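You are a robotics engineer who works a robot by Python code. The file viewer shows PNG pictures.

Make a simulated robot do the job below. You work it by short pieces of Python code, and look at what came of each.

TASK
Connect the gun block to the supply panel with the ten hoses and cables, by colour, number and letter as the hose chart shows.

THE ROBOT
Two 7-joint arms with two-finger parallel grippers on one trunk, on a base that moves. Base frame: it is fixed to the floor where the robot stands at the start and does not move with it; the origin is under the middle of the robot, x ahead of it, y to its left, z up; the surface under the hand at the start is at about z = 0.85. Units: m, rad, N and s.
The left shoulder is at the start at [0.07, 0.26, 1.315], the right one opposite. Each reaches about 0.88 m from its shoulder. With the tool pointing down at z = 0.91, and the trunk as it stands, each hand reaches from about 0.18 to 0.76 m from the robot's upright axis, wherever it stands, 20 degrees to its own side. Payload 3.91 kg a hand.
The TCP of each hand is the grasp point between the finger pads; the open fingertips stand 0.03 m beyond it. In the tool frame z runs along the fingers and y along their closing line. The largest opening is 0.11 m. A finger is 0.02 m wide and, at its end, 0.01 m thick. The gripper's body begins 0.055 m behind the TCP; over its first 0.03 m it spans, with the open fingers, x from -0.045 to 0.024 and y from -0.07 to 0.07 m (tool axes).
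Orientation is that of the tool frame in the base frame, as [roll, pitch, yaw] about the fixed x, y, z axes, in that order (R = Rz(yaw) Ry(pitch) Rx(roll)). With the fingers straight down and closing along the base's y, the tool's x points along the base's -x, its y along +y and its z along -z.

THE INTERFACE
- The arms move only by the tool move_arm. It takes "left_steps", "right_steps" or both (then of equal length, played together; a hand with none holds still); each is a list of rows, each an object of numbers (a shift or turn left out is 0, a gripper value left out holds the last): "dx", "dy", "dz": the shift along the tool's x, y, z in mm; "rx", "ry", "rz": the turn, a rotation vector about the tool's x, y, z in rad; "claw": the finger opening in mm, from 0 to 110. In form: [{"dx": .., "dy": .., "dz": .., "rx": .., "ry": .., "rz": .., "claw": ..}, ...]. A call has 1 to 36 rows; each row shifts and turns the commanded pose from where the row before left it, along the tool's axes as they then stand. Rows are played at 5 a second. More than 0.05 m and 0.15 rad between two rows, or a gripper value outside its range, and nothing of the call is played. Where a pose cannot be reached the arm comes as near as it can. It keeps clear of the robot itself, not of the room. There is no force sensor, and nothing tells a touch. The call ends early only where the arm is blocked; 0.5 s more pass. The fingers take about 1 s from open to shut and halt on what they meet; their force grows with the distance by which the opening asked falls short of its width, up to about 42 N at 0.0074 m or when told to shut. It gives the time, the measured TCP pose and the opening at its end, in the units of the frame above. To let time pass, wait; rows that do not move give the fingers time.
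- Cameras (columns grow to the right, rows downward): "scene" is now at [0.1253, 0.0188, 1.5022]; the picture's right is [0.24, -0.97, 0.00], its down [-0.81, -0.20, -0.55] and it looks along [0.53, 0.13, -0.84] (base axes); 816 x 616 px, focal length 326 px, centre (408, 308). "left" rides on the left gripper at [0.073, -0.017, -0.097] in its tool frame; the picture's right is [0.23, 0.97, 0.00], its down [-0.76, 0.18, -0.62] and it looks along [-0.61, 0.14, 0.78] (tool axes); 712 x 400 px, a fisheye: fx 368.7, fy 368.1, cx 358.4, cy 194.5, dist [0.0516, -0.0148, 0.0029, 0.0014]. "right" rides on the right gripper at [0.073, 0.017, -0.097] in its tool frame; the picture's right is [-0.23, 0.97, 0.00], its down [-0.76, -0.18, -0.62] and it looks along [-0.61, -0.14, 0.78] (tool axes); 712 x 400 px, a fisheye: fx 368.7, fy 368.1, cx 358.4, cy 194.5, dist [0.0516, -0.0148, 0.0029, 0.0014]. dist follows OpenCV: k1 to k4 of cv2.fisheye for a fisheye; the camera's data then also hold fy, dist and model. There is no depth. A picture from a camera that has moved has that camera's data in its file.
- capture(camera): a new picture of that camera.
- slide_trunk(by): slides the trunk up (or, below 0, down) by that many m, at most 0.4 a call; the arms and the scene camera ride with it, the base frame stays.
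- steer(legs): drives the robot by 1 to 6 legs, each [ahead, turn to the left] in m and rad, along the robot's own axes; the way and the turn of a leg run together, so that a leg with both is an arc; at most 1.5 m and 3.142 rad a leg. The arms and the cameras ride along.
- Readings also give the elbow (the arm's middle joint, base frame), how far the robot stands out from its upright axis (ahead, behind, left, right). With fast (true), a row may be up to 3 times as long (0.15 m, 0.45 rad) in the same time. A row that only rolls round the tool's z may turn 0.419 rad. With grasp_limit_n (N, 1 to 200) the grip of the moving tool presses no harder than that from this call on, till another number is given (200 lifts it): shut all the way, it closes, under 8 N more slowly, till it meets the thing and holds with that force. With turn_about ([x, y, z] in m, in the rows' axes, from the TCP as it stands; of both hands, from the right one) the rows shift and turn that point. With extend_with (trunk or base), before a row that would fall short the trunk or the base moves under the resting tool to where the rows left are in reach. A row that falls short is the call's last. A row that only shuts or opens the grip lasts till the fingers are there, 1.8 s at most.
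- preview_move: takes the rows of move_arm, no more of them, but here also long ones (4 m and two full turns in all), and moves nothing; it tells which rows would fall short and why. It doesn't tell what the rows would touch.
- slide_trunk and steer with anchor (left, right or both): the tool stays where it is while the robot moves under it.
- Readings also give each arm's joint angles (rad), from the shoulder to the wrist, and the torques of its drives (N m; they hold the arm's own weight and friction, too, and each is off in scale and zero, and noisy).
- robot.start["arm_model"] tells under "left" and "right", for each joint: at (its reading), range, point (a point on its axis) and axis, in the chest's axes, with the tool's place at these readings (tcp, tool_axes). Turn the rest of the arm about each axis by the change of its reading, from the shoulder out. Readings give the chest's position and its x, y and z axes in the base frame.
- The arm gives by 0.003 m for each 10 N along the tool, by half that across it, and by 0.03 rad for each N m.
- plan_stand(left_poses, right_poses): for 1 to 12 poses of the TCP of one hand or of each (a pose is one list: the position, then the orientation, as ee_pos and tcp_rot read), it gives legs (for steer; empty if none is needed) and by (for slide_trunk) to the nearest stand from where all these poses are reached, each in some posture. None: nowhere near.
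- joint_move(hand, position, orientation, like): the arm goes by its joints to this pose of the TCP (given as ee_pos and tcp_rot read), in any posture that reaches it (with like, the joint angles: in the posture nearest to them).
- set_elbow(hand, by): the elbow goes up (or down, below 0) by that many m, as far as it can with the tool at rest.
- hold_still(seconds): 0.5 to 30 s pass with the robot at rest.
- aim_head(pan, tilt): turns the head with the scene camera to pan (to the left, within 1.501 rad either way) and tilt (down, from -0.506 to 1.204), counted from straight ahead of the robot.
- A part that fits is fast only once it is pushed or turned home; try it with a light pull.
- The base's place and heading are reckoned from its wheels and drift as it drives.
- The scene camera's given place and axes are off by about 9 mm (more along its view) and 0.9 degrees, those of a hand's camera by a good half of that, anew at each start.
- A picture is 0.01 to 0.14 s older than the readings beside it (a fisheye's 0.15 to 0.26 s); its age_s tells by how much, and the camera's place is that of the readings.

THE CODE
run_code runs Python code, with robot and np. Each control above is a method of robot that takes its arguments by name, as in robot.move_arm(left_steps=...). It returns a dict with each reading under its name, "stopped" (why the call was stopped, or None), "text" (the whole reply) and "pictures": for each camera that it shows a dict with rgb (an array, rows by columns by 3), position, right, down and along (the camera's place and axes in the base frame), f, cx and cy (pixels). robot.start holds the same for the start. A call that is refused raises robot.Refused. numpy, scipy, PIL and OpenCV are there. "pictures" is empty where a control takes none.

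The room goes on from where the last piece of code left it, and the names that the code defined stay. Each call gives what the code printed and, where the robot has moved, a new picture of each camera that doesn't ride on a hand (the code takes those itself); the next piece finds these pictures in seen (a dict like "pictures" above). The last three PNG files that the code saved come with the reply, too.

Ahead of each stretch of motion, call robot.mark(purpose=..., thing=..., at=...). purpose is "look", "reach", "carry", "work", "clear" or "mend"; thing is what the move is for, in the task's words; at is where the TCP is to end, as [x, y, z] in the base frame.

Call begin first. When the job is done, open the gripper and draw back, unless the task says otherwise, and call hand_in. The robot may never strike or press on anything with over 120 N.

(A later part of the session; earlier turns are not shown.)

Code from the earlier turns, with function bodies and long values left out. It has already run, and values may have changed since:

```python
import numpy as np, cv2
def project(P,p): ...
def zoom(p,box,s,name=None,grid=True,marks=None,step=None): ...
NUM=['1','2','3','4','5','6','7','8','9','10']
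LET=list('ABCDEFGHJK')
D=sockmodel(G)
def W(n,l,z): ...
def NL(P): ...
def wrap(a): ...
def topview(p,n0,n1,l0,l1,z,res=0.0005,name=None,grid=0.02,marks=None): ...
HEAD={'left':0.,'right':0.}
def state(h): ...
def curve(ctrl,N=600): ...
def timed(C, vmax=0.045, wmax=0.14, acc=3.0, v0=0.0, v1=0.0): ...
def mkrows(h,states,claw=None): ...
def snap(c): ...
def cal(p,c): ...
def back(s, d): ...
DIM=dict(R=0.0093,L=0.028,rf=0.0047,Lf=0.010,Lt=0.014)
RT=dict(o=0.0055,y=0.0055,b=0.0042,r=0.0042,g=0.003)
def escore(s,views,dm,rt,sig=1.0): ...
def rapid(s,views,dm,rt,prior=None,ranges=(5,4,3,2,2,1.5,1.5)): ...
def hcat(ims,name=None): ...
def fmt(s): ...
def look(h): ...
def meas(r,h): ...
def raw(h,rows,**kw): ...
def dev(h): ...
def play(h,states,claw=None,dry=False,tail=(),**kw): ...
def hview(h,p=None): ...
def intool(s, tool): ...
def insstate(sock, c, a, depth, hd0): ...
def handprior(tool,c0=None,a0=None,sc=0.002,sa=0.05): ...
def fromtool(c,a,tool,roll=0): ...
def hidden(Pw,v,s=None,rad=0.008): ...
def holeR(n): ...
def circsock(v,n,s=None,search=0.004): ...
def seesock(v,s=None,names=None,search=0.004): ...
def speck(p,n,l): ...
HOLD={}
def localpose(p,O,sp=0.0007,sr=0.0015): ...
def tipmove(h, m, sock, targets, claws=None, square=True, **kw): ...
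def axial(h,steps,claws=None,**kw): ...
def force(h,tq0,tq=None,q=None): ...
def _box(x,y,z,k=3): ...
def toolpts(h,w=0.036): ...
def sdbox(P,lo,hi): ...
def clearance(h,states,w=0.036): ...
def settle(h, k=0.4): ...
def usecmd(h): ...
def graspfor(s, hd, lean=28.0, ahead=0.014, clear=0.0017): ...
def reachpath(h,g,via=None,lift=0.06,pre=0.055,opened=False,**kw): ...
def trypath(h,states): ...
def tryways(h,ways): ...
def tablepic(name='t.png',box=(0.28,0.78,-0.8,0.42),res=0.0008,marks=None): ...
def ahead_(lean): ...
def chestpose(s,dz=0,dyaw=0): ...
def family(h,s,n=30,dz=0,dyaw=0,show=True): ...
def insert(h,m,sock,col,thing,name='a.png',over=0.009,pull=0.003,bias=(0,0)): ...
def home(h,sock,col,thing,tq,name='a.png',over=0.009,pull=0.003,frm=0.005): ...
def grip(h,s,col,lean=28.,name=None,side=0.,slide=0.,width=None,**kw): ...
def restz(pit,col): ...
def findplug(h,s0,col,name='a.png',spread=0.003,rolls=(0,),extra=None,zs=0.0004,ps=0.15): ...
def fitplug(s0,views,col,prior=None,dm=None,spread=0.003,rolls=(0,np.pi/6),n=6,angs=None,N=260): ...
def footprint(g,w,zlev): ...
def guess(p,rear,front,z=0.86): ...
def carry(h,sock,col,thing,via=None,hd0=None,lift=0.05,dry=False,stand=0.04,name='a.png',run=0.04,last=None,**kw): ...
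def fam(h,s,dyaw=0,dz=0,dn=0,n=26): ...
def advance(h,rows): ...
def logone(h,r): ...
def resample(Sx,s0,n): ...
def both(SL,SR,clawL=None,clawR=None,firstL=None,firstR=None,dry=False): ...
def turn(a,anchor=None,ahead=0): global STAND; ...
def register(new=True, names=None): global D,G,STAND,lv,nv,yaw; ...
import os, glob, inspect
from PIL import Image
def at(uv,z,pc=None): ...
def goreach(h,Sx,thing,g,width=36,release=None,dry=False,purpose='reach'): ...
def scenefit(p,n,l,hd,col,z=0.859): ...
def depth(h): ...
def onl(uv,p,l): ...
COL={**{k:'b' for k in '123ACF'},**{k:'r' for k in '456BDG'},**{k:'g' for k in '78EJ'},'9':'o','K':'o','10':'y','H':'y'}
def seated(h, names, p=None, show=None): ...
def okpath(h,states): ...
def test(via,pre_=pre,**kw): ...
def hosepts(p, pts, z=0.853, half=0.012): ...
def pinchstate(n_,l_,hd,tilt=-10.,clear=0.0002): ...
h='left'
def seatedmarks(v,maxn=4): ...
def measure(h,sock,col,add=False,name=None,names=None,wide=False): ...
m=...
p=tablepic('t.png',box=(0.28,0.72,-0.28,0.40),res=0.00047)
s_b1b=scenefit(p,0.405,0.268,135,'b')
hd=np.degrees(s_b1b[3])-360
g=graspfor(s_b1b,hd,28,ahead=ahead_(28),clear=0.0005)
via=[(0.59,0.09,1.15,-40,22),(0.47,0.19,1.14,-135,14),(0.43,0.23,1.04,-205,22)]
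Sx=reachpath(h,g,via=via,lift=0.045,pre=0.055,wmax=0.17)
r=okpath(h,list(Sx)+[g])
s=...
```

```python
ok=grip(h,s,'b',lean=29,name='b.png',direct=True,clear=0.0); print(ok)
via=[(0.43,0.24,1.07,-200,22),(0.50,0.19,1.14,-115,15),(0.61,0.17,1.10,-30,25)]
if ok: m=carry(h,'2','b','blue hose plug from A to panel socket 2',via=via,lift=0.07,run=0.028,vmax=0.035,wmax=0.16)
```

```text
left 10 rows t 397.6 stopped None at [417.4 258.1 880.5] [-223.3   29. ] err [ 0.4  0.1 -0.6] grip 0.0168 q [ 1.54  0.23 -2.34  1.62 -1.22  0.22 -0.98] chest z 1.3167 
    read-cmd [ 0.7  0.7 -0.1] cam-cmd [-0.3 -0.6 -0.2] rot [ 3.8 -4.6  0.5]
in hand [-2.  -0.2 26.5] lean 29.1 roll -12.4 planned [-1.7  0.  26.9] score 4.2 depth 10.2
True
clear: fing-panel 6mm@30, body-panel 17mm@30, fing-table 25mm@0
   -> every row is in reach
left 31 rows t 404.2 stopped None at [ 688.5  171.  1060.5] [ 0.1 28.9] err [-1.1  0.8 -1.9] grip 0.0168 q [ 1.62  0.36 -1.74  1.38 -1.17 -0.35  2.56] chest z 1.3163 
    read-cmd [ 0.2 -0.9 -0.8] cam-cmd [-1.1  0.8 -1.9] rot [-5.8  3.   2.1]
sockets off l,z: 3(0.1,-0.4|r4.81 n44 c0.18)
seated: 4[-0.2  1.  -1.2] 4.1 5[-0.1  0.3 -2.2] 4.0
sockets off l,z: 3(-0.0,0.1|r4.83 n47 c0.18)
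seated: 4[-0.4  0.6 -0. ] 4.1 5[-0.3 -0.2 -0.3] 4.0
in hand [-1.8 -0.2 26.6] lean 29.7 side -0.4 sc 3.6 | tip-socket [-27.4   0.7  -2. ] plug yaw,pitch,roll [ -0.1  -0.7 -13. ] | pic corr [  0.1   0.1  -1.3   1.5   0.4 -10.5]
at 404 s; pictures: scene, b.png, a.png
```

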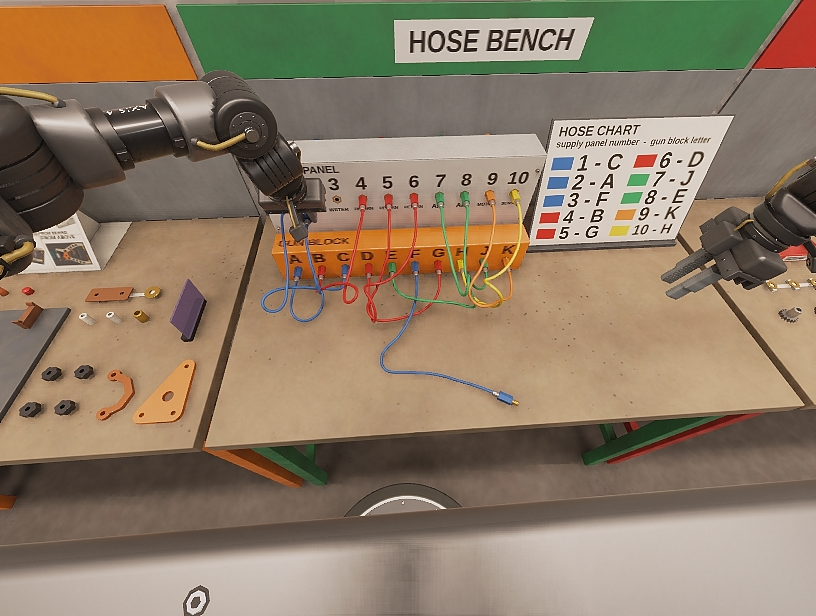

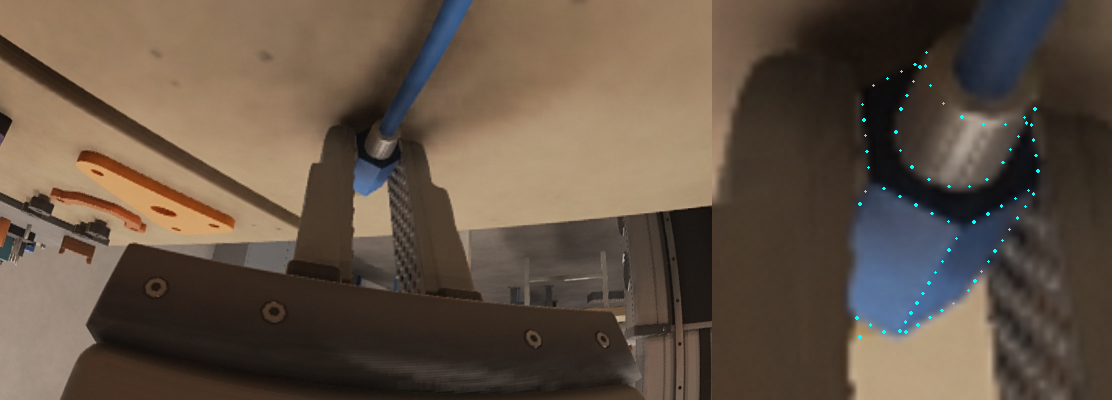

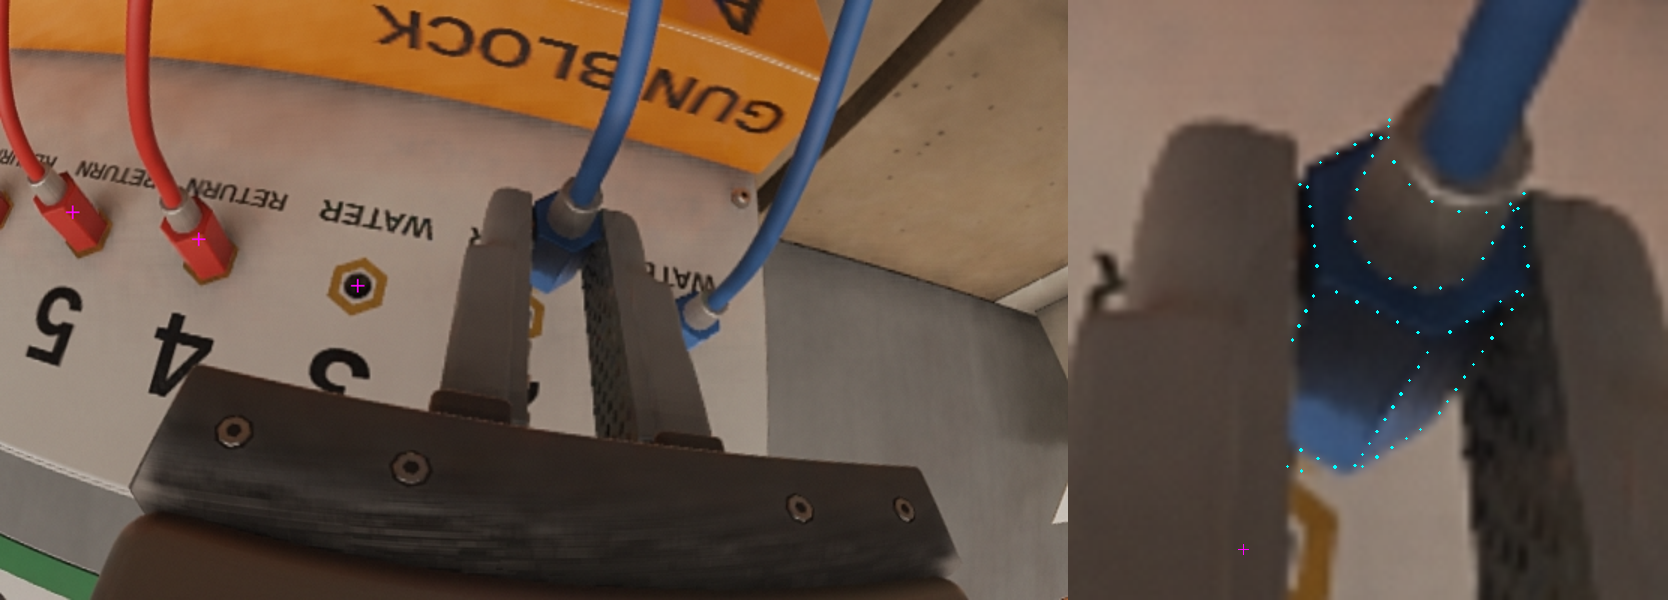

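```python
src=open('lib23.py').read().replace("P=D[n]-0.014*nv; uv=","P=D[n]-0.014*nv-UP*(0.0007 if n in NUM else 0.0002); uv="); open('lib24.py','w').write(src); exec(src)
tq=m['tq']; m=measure(h,'2','b',wide=True,name='b.png'); m['tq']=tq; HOLD[h]=(m['c'],m['a'],m['s'][5])
ok,m3=insert(h,m,'2','b','the blue plug',bias=(0.0,0.0001),pull=0.004)
```

```text
sockets off l,z: 3(0.1,-0.4|r4.81 n44 c0.18)
seated: 4[-0.2  1.  -0.6] 4.1 5[-0.1  0.2 -1.5] 4.1
in hand [-1.9 -0.3 26.7] lean 29.7 side -0.3 sc 3.6 | tip-socket [-27.    0.7  -1.9] plug yaw,pitch,roll [ -0.1  -0.7 -13.2] | pic corr [-0.1  0.3 -1.1  0.8  0.5 -5. ]
t 405.7 stopped None read-cmd [-1.4 -0.3 -1.7] cam-cmd [-1.9 -0.6 -2. ] rot [-3.7  6.   2.4] tq [33.47, 0.36, 6.66, -1.73, 0.58, -1.39, -0.18]
sockets off l,z: 3(-1.2,-1.2|r4.80 n48 c0.28)
seated: 4[ 0.2 -0.  -1.5] 4.0
sockets off l,z: 3(-0.0,0.0|r4.88 n48 c0.28)
seated: 4[-0.5  0.3  0. ] 4.0
in hand [-2.  -0.1 26.7] lean 29.4 side -0.1 sc 3.6 | tip-socket [2.6 0.4 1. ] plug yaw,pitch,roll [  0.    0.  -12.5] | pic corr [ 1.8  1.5 -2.6  0.3  0.2 -1.9]
  entered: force [2.4 0.1 3.3]
t 407.0 stopped None read-cmd [-8.1 -0.3 -0.9] cam-cmd [-8.3  0.4 -1.1] rot [-4.  18.9  7. ] tq [41.45, 1.76, 8.08, -4.38, 3.17, -4.66, -0.27] grip 0.0168
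sockets off l,z: 3(-0.2,-0.3|r4.84 n48 c0.31)
seated: 1[ 0.3 -1.2 -0.1] 4.0 4[-0.   0.4 -0.8] 3.9
sockets off l,z: 3(-0.0,0.1|r4.88 n48 c0.32)
seated: 1[-0.3 -0.3  0.2] 4.0 4[-0.6  0.4  0. ] 3.9
in hand [-2.1 -0.1 26.7] lean 29.0 side -0.2 sc 3.2 | tip-socket [15.   0.1  0.5] plug yaw,pitch,roll [ -0.3  -0.3 -12.5] | pic corr [ 0.7  0.5 -1.5  0.8  0.2 -3. ]
  pressed: force [17.7  2.7  9.3]
t 407.8 stopped None read-cmd [ 3.2  0.2 -1. ] cam-cmd [ 4.5 -0.3 -1.6] rot [-1.7 -2.1  2.4] tq [31.12, 0.37, 6.33, 0.01, -0.35, 0.33, -0.19] grip 0.0168
sockets off l,z: 3(-0.9,-0.1|r4.82 n48 c0.30)
seated: 1[-0.1 -0.5 -1.7] 3.5 4[-0.1 -0.1 -0.4] 3.9
in hand [-1.7 -0.2 26.1] lean 29.1 side 0.1 sc 3.3 | tip-socket [16.  -0.3  0.6] plug yaw,pitch,roll [ -0.2   0.7 -12.4] | pic corr [ 1.   1.   0.1  1.3 -2.1  5.4]
  pulled: force [-6.  -1.6  2.7]
HOLDS
at 408 s; pictures: scene, b.png, a.png
```

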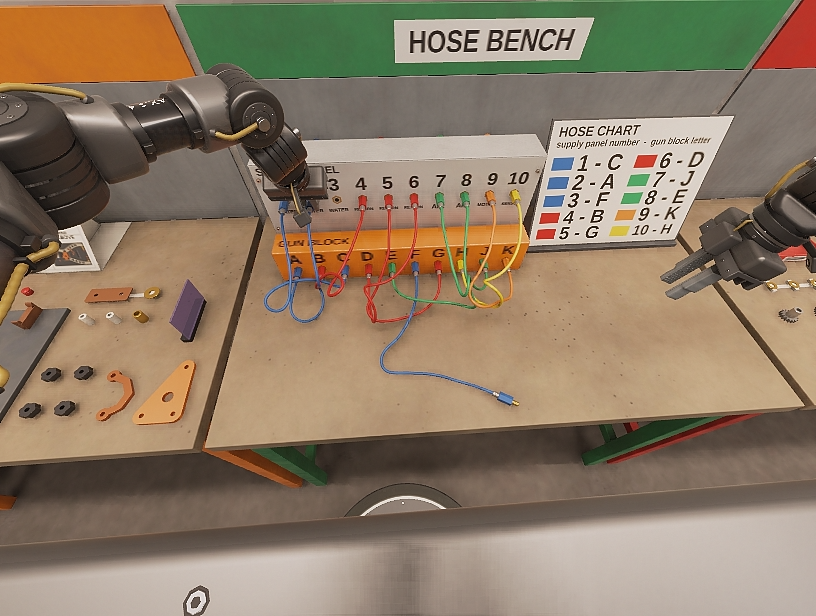

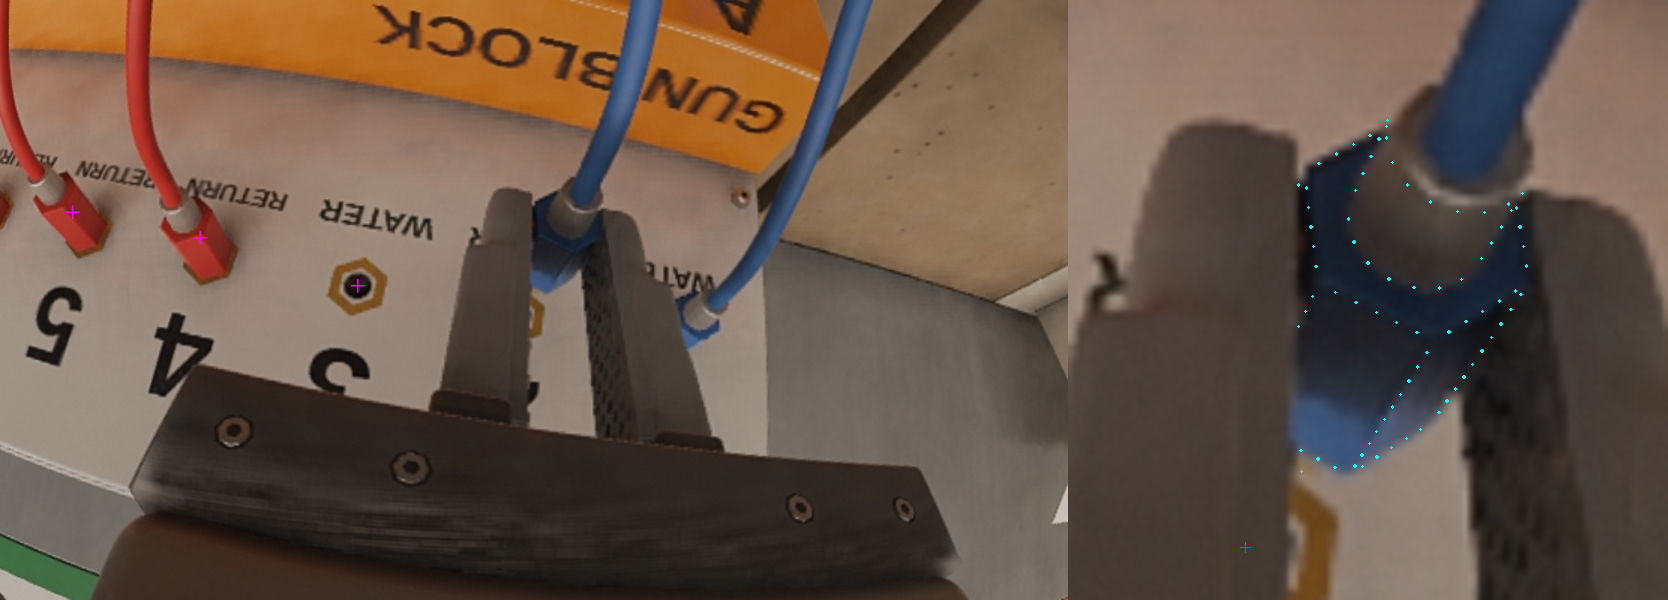

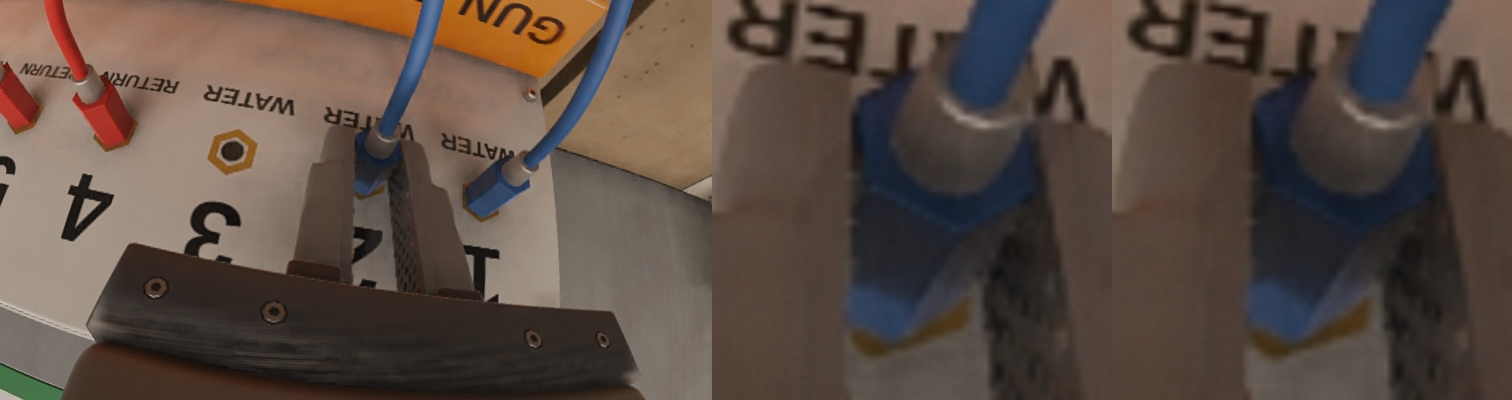

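```python
p=tablepic('t.png',box=(0.28,0.72,-0.28,0.40),res=0.0006)
s_b3a=scenefit(p,0.342,-0.221,-120,'b'); s_b3a[4]=0
hd=np.degrees(s_b3a[3])
g=graspfor(s_b3a,hd,29,ahead=ahead_(29),clear=0.0)
via=[(0.56,0.13,1.14,-35,24),(0.41,-0.06,1.10,-95,24)]
Sx=reachpath(h,g,via=via,lift=0.045,pre=0.055,wmax=0.15)
r=okpath(h,list(Sx)+[g]); print(len(Sx),r); print(fam(h,g))
```

```text
[ 341.7 -218.8  859. ] [-119.3    1.3   -1.1]
20 (True, '')
n5 marg 0.15 [ 1.1 -0.2 -1.6  1.2 -1.1 -0.2  0.8]
at 408 s; pictures: scene, t.png
```

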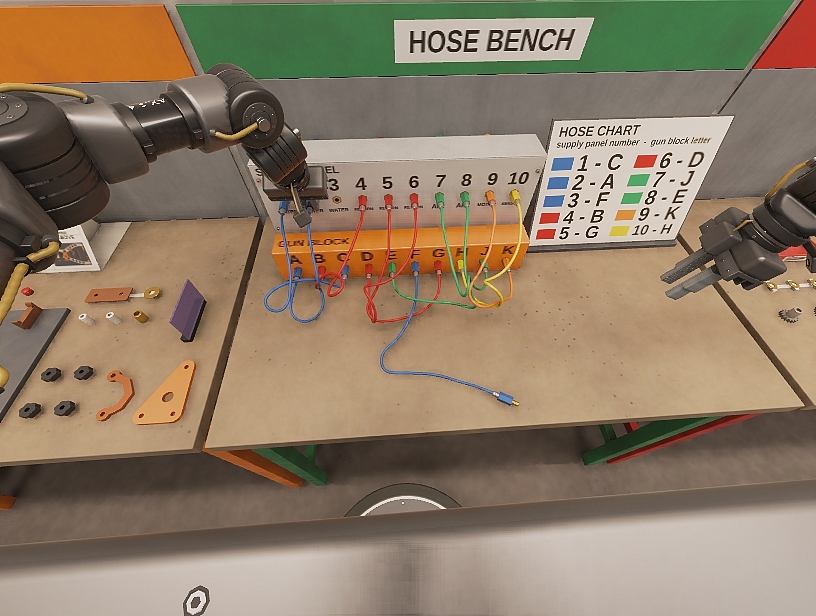

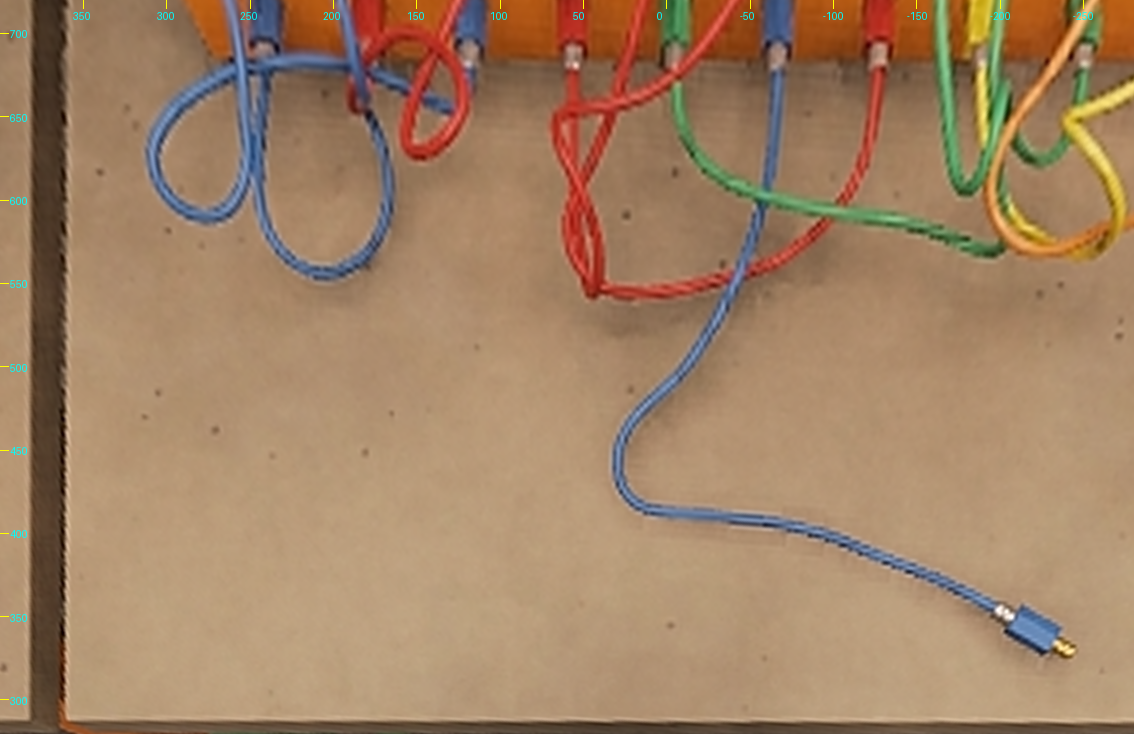

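```python
if goreach(h,Sx,'blue hose plug from F (for socket 3)',g,width=28,release=28):
    s=findplug(h,s_b3a,'b',rolls=(0,0.5)); s[5]=wrap(s[5]*6)/6
```

```text
clear: fing-table 1mm@20, fing-plug2 4mm@0, fing-panel 13mm@0
21 rows t 413.5 stopped None read-cmd [ 0.2  2.3 -0.7] cam-cmd [ 0.3  1.5 -1.1] rot [ 1.1  4.2 -1.8] q [ 1.36 -0.2  -1.86  1.46 -0.84  0.04  1.13] chest z 1.3157
plug [ 342.3 -218.1  857.4] [-120.6   -0.4    0.3] score 4.5 moved [ 0.7  0.7 -1.6] dz -0.7
at 414 s; pictures: scene, a.png
```

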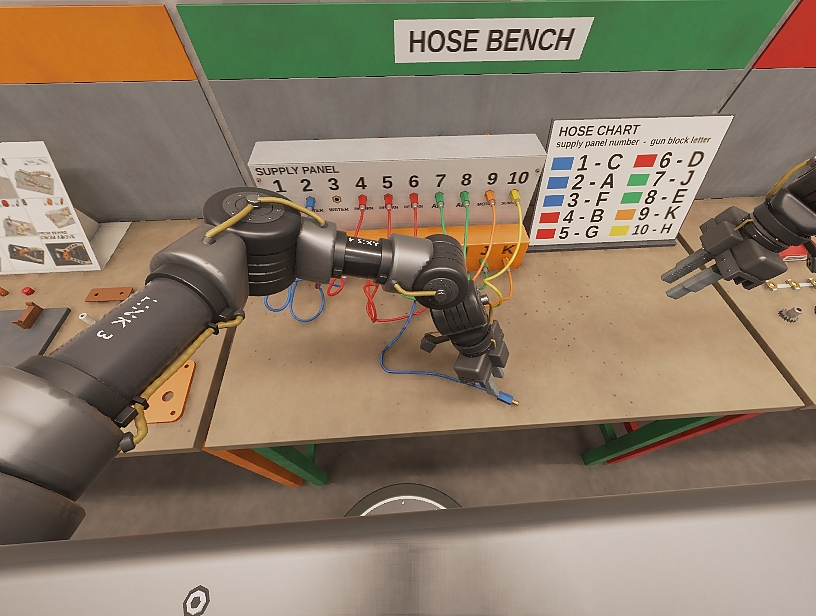

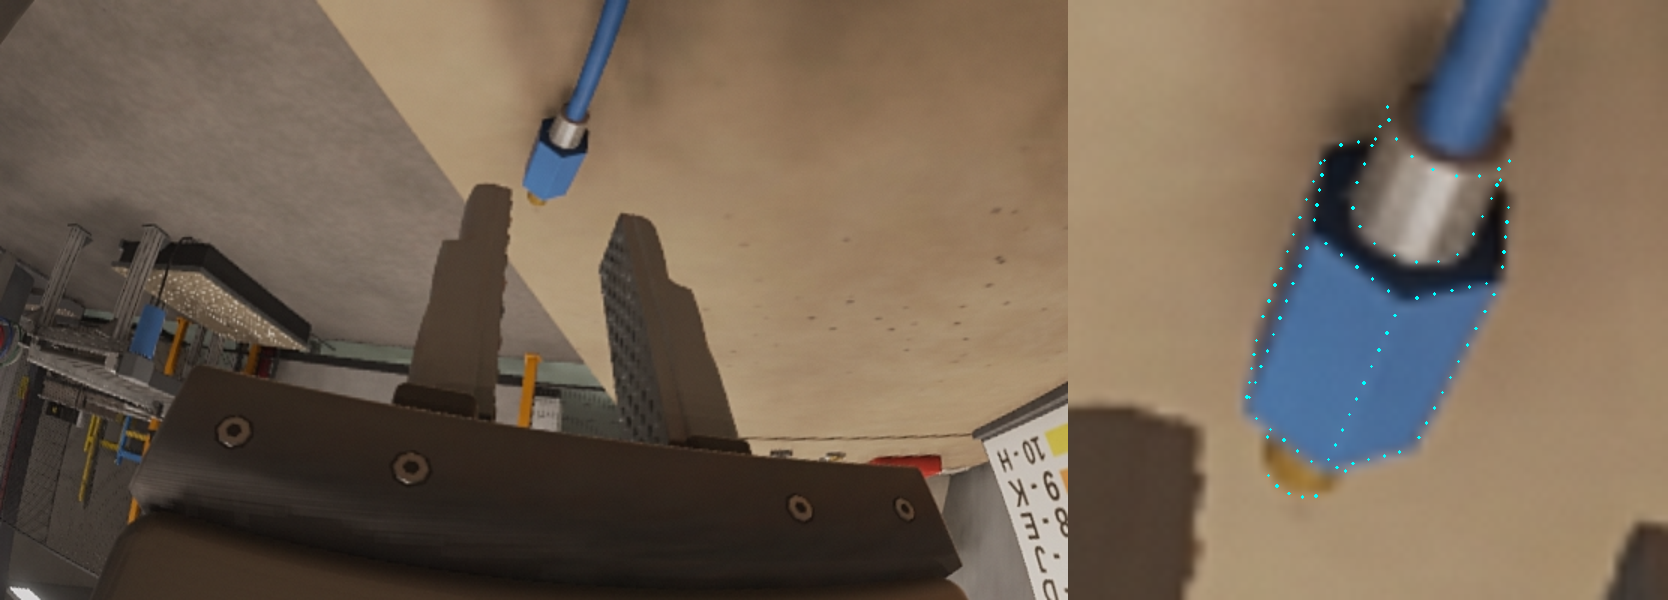

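```python
ok=grip(h,s,'b',lean=29,name='b.png',direct=True,clear=0.0); print(ok)
via=[(0.41,-0.15,1.07,-100,25),(0.52,0.01,1.17,-55,24),(0.62,0.11,1.11,-14,27)]
if ok: m=carry(h,'3','b','blue hose plug from F to panel socket 3',via=via,lift=0.06,run=0.028,vmax=0.035,wmax=0.14)
```

```text
left 10 rows t 416.0 stopped None at [ 348.3 -206.5  881.1] [-120.8   28.7] err [-1.3 -0.7  0.7] grip 0.0171 q [ 1.26 -0.29 -1.93  1.3  -0.8   0.04  1.03] chest z 1.3157 
    read-cmd [ 0.5 -0.1  0.1] cam-cmd [-1.1  0.2 -0.1] rot [-1.1  1.3  3. ]
in hand [-0.9 -0.1 26.7] lean 29.1 roll -0.3 planned [-1.6  0.  27.1] score 3.9 depth 9.3
True
clear: fing-panel 5mm@22, body-panel 16mm@22, fing-table 25mm@0
   -> every row is in reach
left 23 rows t 421.1 stopped None at [ 689.7  112.7 1062.4] [ 0.1 29.1] err [-0.7  0.5 -0.7] grip 0.0171 q [ 1.63  0.22 -1.75  1.31 -1.18 -0.35  2.63] chest z 1.3182 
    read-cmd [-1.1  0.7 -0.4] cam-cmd [-0.7  0.5 -0.7] rot [ 2.6 -0.1  1.2]
sockets off l,z: 
seated: 4[-0.7 -0.9 -0.3] 3.9 5[-0.8 -1.  -0.9] 4.1 1[ 0.2 -2.  -0.7] 4.3 6[ 0.  -0.8 -0.5] 4.2
in hand [-0.6 -0.1 26.4] lean 29.8 side -0.1 sc 3.9 | tip-socket [-26.8   1.8   0.1] plug yaw,pitch,roll [ 0.1 -0.7  0.5] | pic corr [ 1.1  0.8 -0.8 -0.5  1.4 -0.4]
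at 421 s; pictures: scene, b.png, a.png
```

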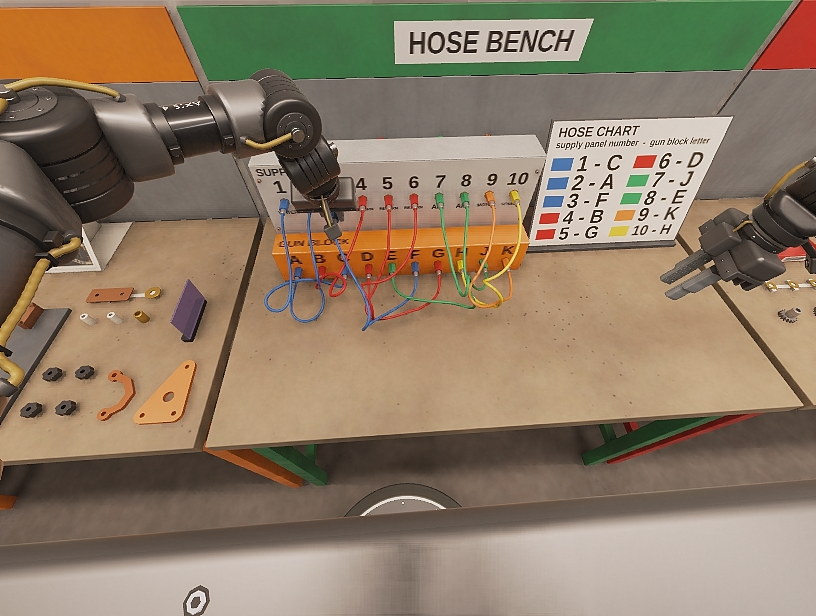

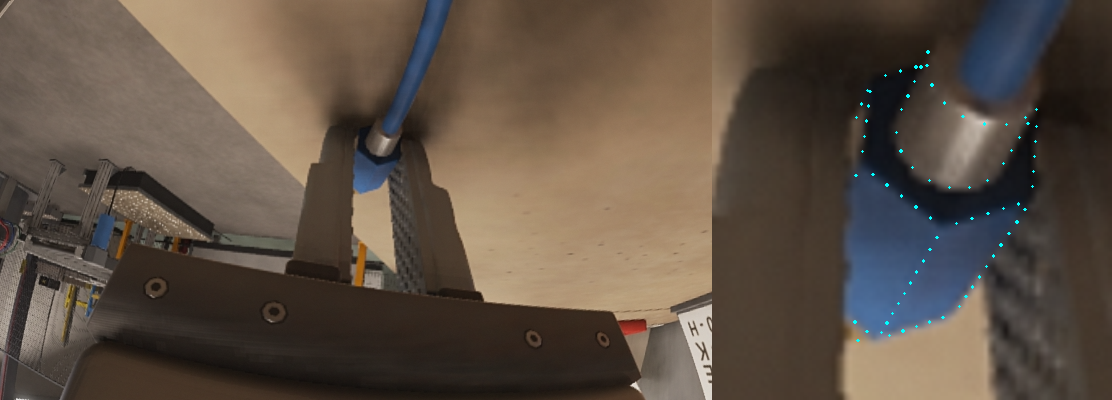

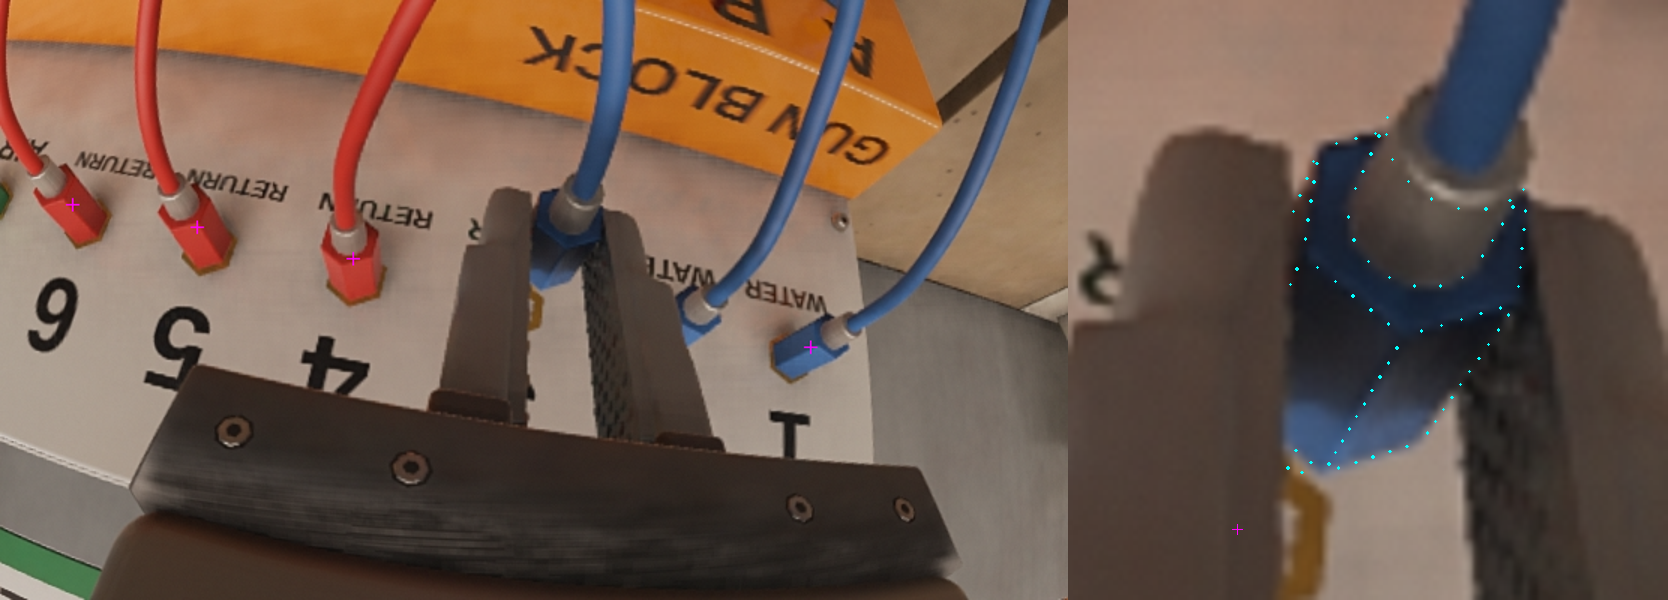

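```python
ok,m3=insert(h,m,'3','b','the blue plug',bias=(0.0,0.0001),pull=0.004)
```

```text
t 422.9 stopped None read-cmd [-0.4  0.6  0.8] cam-cmd [-2.1  0.6  0. ] rot [-0.9  8.4 -0.5] tq [33.82, 0.27, 6.21, -1.67, 0.68, -1.4, -0.2]
sockets off l,z: 
seated: 4[-1.1 -0.7 -0.1] 3.8 5[-0.8 -1.3 -1.4] 3.9 1[ 0.2 -1.6 -0.1] 4.3
in hand [-0.2 -0.3 25.5] lean 29.3 side 0.0 sc 3.5 | tip-socket [2.9 0.3 0.9] plug yaw,pitch,roll [0.4 0.  0.4] | pic corr [ 0.6  0.8 -0.1 -0.2  3.  -4.8]
  entered: force [ 4.4 -0.8  0.9]
t 424.1 stopped None read-cmd [-8.5  0.7  1.1] cam-cmd [-9.4 -0.4  0.1] rot [-1.1 17.9  0.3] tq [41.42, 2.6, 6.64, -3.84, 2.92, -4.72, -0.22] grip 0.0171
sockets off l,z: 
seated: 4[ 0.3 -0.8  1.1] 3.0 2[-0.5 -2.4 -0.3] 4.0 5[-1.2 -1.7 -1.1] 3.7 1[-0.2 -2.4 -0.5] 4.2
in hand [-0.6 -0.3 26. ] lean 29.0 side -0.3 sc 3.3 | tip-socket [13.8 -0.5  0.6] plug yaw,pitch,roll [ 0.  -0.3 -0.9] | pic corr [ 0.9  0.9 -0.2 -0.7  3.8 -1.2]
  pressed: force [19.   2.2  6.8]
t 425.0 stopped None read-cmd [ 4.2  1.3 -0.7] cam-cmd [2.7 1.1 0.4] rot [-0.2 -2.5 -1.4] tq [30.85, -0.01, 6.02, -0.08, -0.32, 0.5, -0.17] grip 0.0171
sockets off l,z: 
seated: 4[-1.5 -0.   0.4] 3.7 2[-0.6 -0.9  0.5] 4.0 5[-1.6 -0.4 -0.9] 3.8 1[-0.2 -0.8  0.1] 4.2
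in hand [-0.8 -0.2 26.2] lean 28.9 side 0.0 sc 3.2 | tip-socket [14.2  0.2  1.1] plug yaw,pitch,roll [0.4 1.  0.6] | pic corr [ 0.1  0.5  0.3 -0.   2.2 -4.4]
  pulled: force [-4.1 -2.4 -0.7]
HOLDS
at 425 s; pictures: scene, a.png
```

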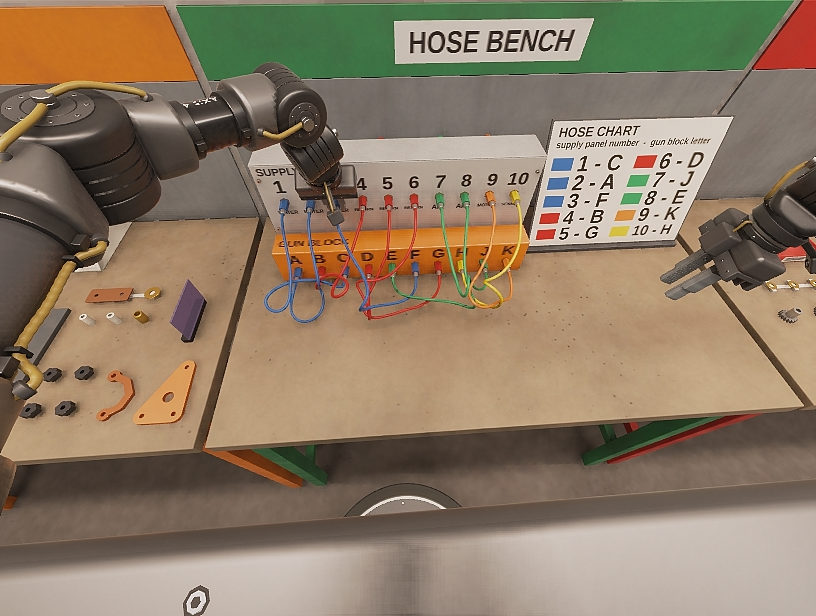

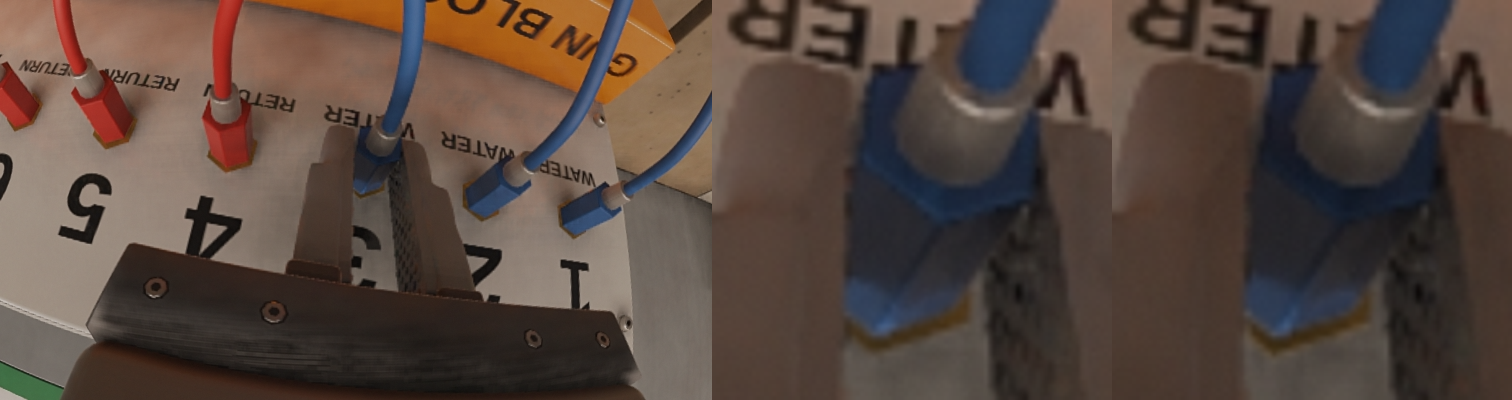

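```python
usecmd(h); s0=state(h)
e_=np.array([0.47,0.33,1.14,-35,24.])
Sx=timed(curve([s0,back(s0,0.05),np.array([0.58,0.17,1.16,-18,26.]),e_]),vmax=0.04)
rows=[{'claw':30}]+mkrows(h,Sx,30); clearance(h,Sx,0.03)
o=robot.preview_move(left_steps=rows); print(o['text'][:100])
if 'every row is in reach' in o['text']:
    robot.mark(purpose='clear',thing='let go of the last plug and draw back',at=W(*e_[:3]).tolist())
    r=raw(h,rows); HEAD[h]=e_[3]; print(r['clock'],r['stopped'],r['left_grip_width'],r['right_grip_width'])
p=snap('scene'); zoom(p,(240,150,560,340),5,'a.png',grid=False)
hcat([zoom(snap('left'),(0,0,712,400),1,grid=False).rotate(180),zoom(snap('right'),(0,0,712,400),1,grid=False).rotate(180)],'b.png')
```

```text
clear: fing-plug3 5mm@0, fing-panel 11mm@0, fing-plug4 23mm@0
every row is in reach
428.5 None 0.0306 0.0243
at 429 s; pictures: scene, a.png, b.png
```

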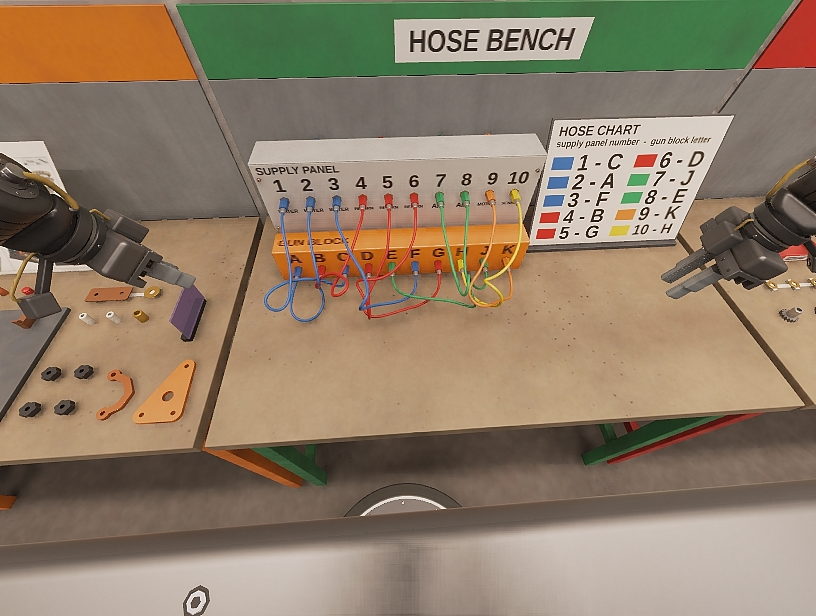

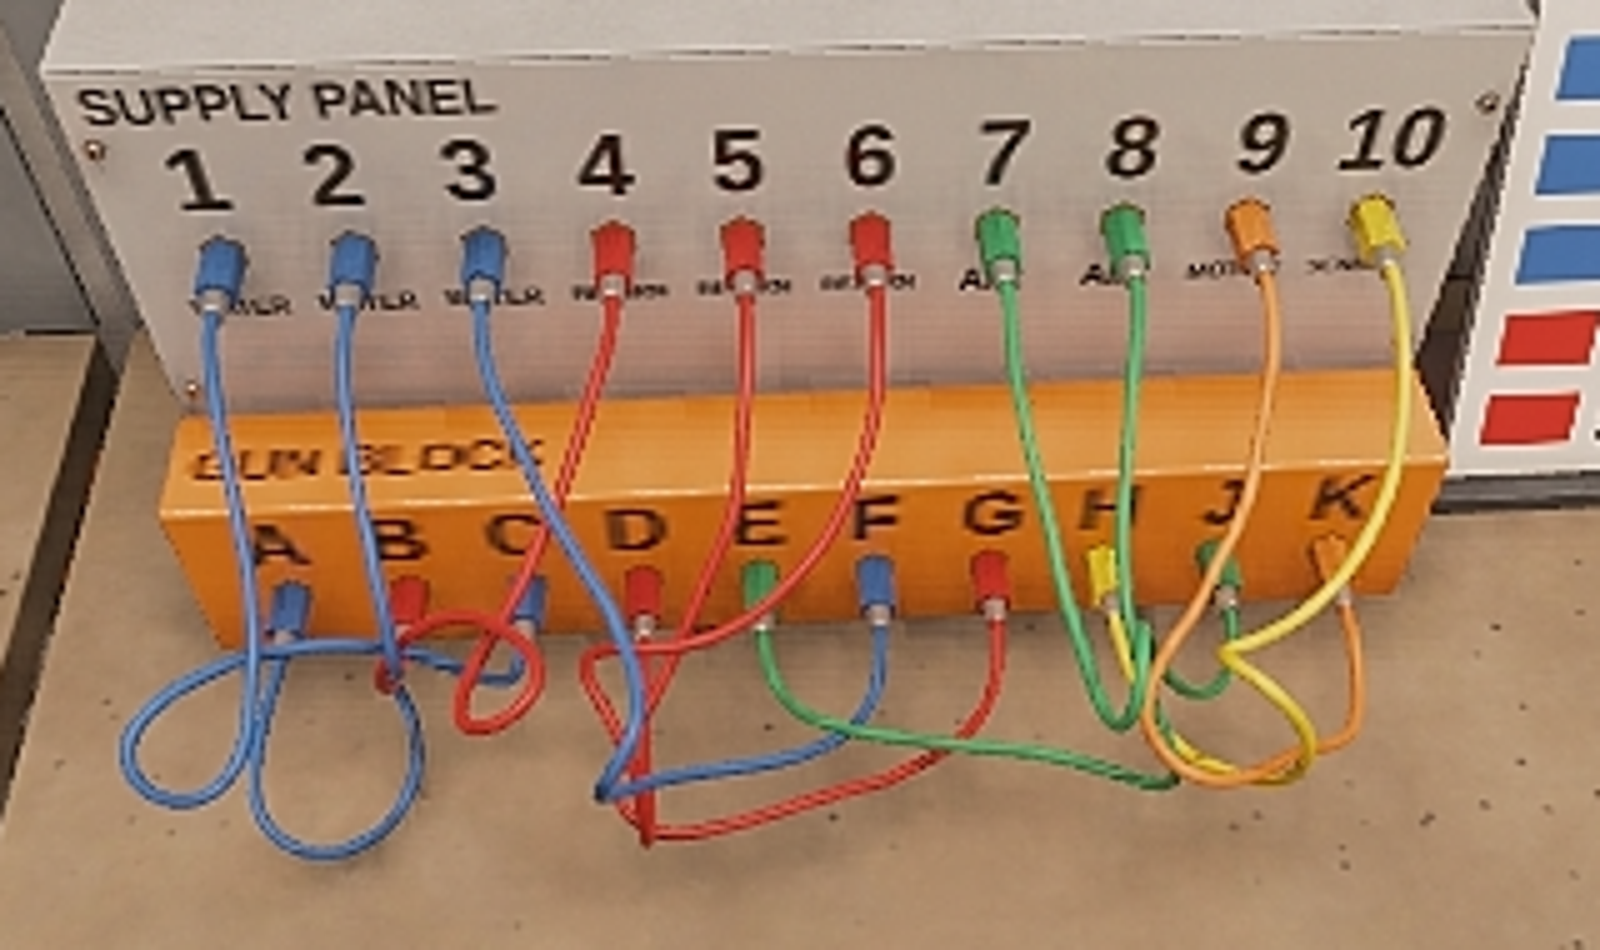

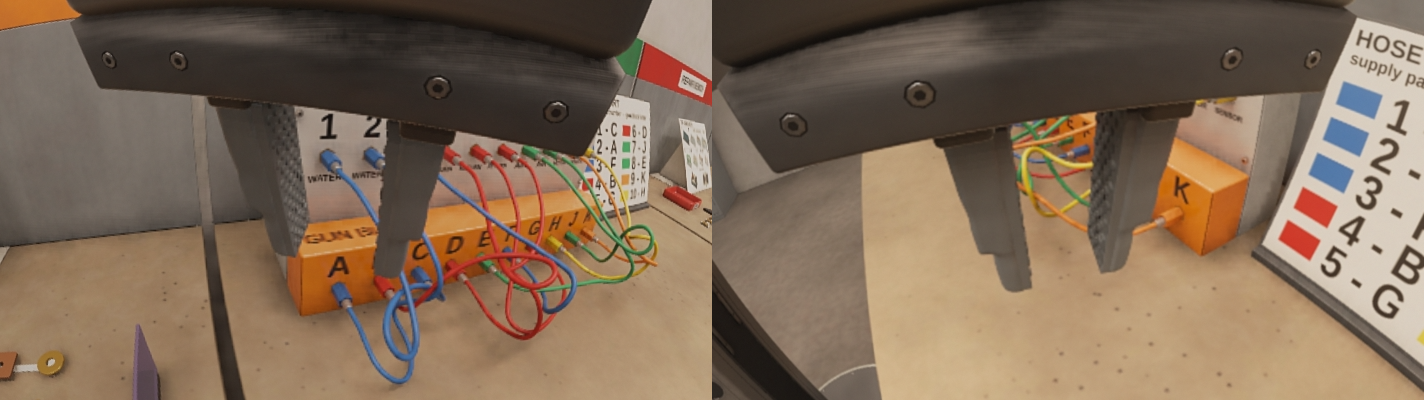

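```python
pc=cal(snap('scene'),'scene'); ims=[]
for n in NUM+LET:
    q=NL(D[n])-[0.014,0,0.0005]; best=None
    for roll in np.arange(4)*np.pi/12:
        for dn in (0,-0.003,-0.006):
            s_,C_=rapid(np.r_[q+[dn,0,0],0,0,roll],[dict(p=pc)],DIM,RT[COL[n]],lambda s:[s[3]/0.01,s[4]/0.01,(s[2]-q[2])/0.0003],ranges=(1.5,1.5,1.2)); sc=escore(s_,[dict(p=pc)],DIM,RT[COL[n]],0.7)
            if best is None or sc>best[0]: best=(sc,s_)
    print(n,((best[1][:3]-q)*1e3).round(1)[:2],end=' | ')
    u,v_=project(W(*q),pc)[0].round().astype(int); ims.append(zoom(pc,(u-10,v_-13,u+10,v_+13),8,grid=False))
top=hcat(ims[:10]); bot=hcat(ims[10:]); im=Image.new('RGB',(top.width,top.height*2)); im.paste(top,(0,0)); im.paste(bot,(0,top.height)); im.save('a.png')
zoom(pc,(525,105,745,255),5,'b.png',grid=False)
```

```text
1 [-5.2 -0.8] | 2 [-3.8 -1.1] | 3 [ 1.8 -1. ] | 4 [ 2.1 -0.1] | 5 [ 2.3 -1.3] | 6 [ 0.9 -1.2] | 7 [ 0.4 -0.3] | 8 [ 2.  -0.2] | 9 [ 1.4 -0.5] | 10 [-1.8 -0.3] | A [-2.1 -0.5] | B [ 0.5 -0.8] | C [ 0.4 -1.9] | D [-0.9  1.5] | E [1.4 0.1] | F [-3.  -1.6] | G [ 1.5 -0.6] | H [-1.4 -1.7] | J [ 0.2 -0.5] | K [-0.4  0.4] |
at 429 s; pictures: a.png, b.png
```

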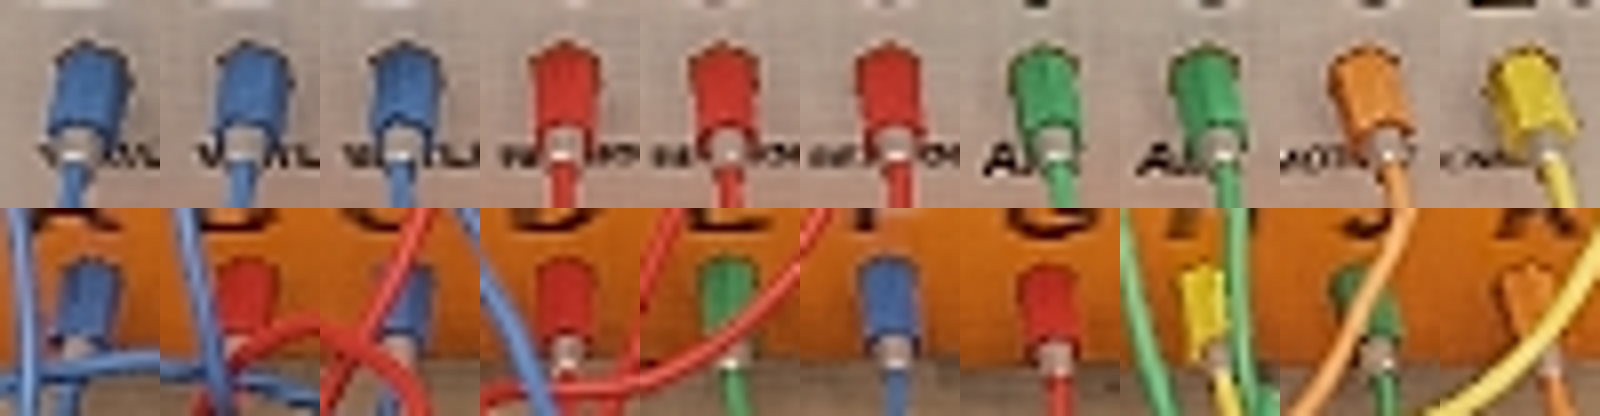

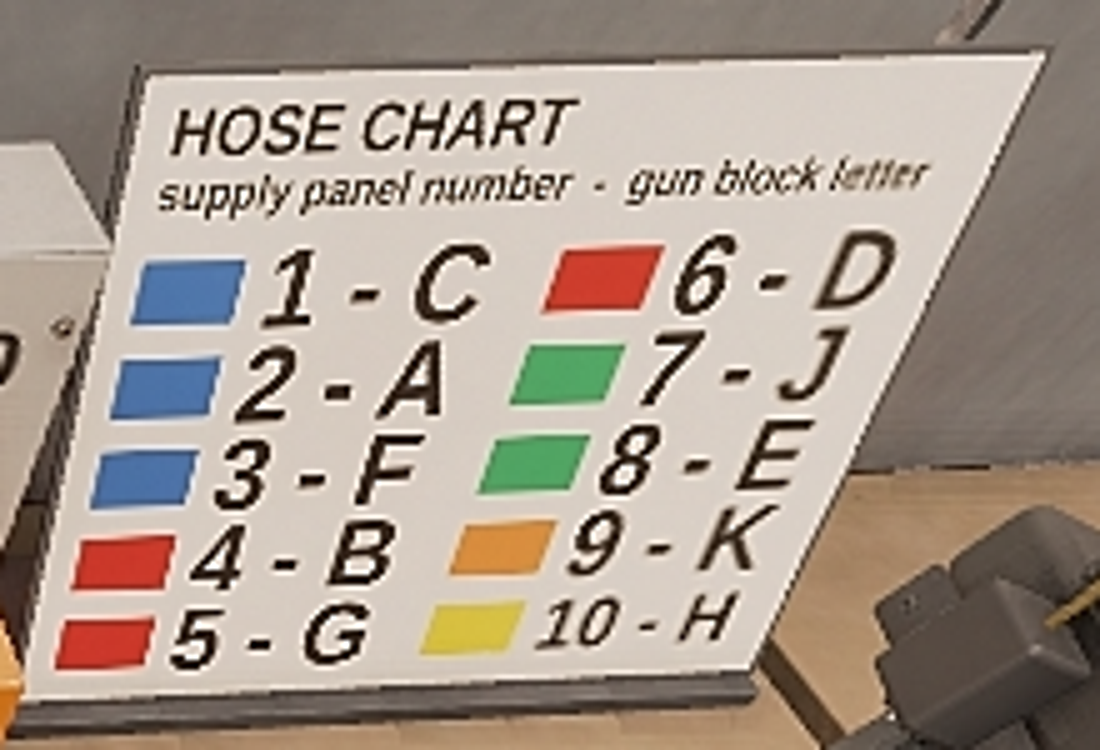

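```python
pl=cal(snap('left'),'left'); ims=[]
for n in ['1','2','A','C','D']:
    q=NL(D[n])-[0.014,0,0.0005]; u,v_=project(W(*q),pl)[0].round().astype(int); ims.append(zoom(pl,(u-18,v_-18,u+18,v_+18),8,grid=False).rotate(180))
hcat(ims,'a.png')
p0=cal(robot.start['pictures']['scene'],'scene')
topview(p0,0.28,0.80,0.30,0.85,0.855,0.0008,'t0.png',0.05,None); topview(pc,0.28,0.80,0.30,0.85,0.855,0.0008,'t1.png',0.05,None)
hcat([Image.open('t0.png'),Image.open('t1.png')],'b.png'); os.remove('t0.png'); os.remove('t1.png')
```

```text
at 429 s; pictures: a.png, b.png
```

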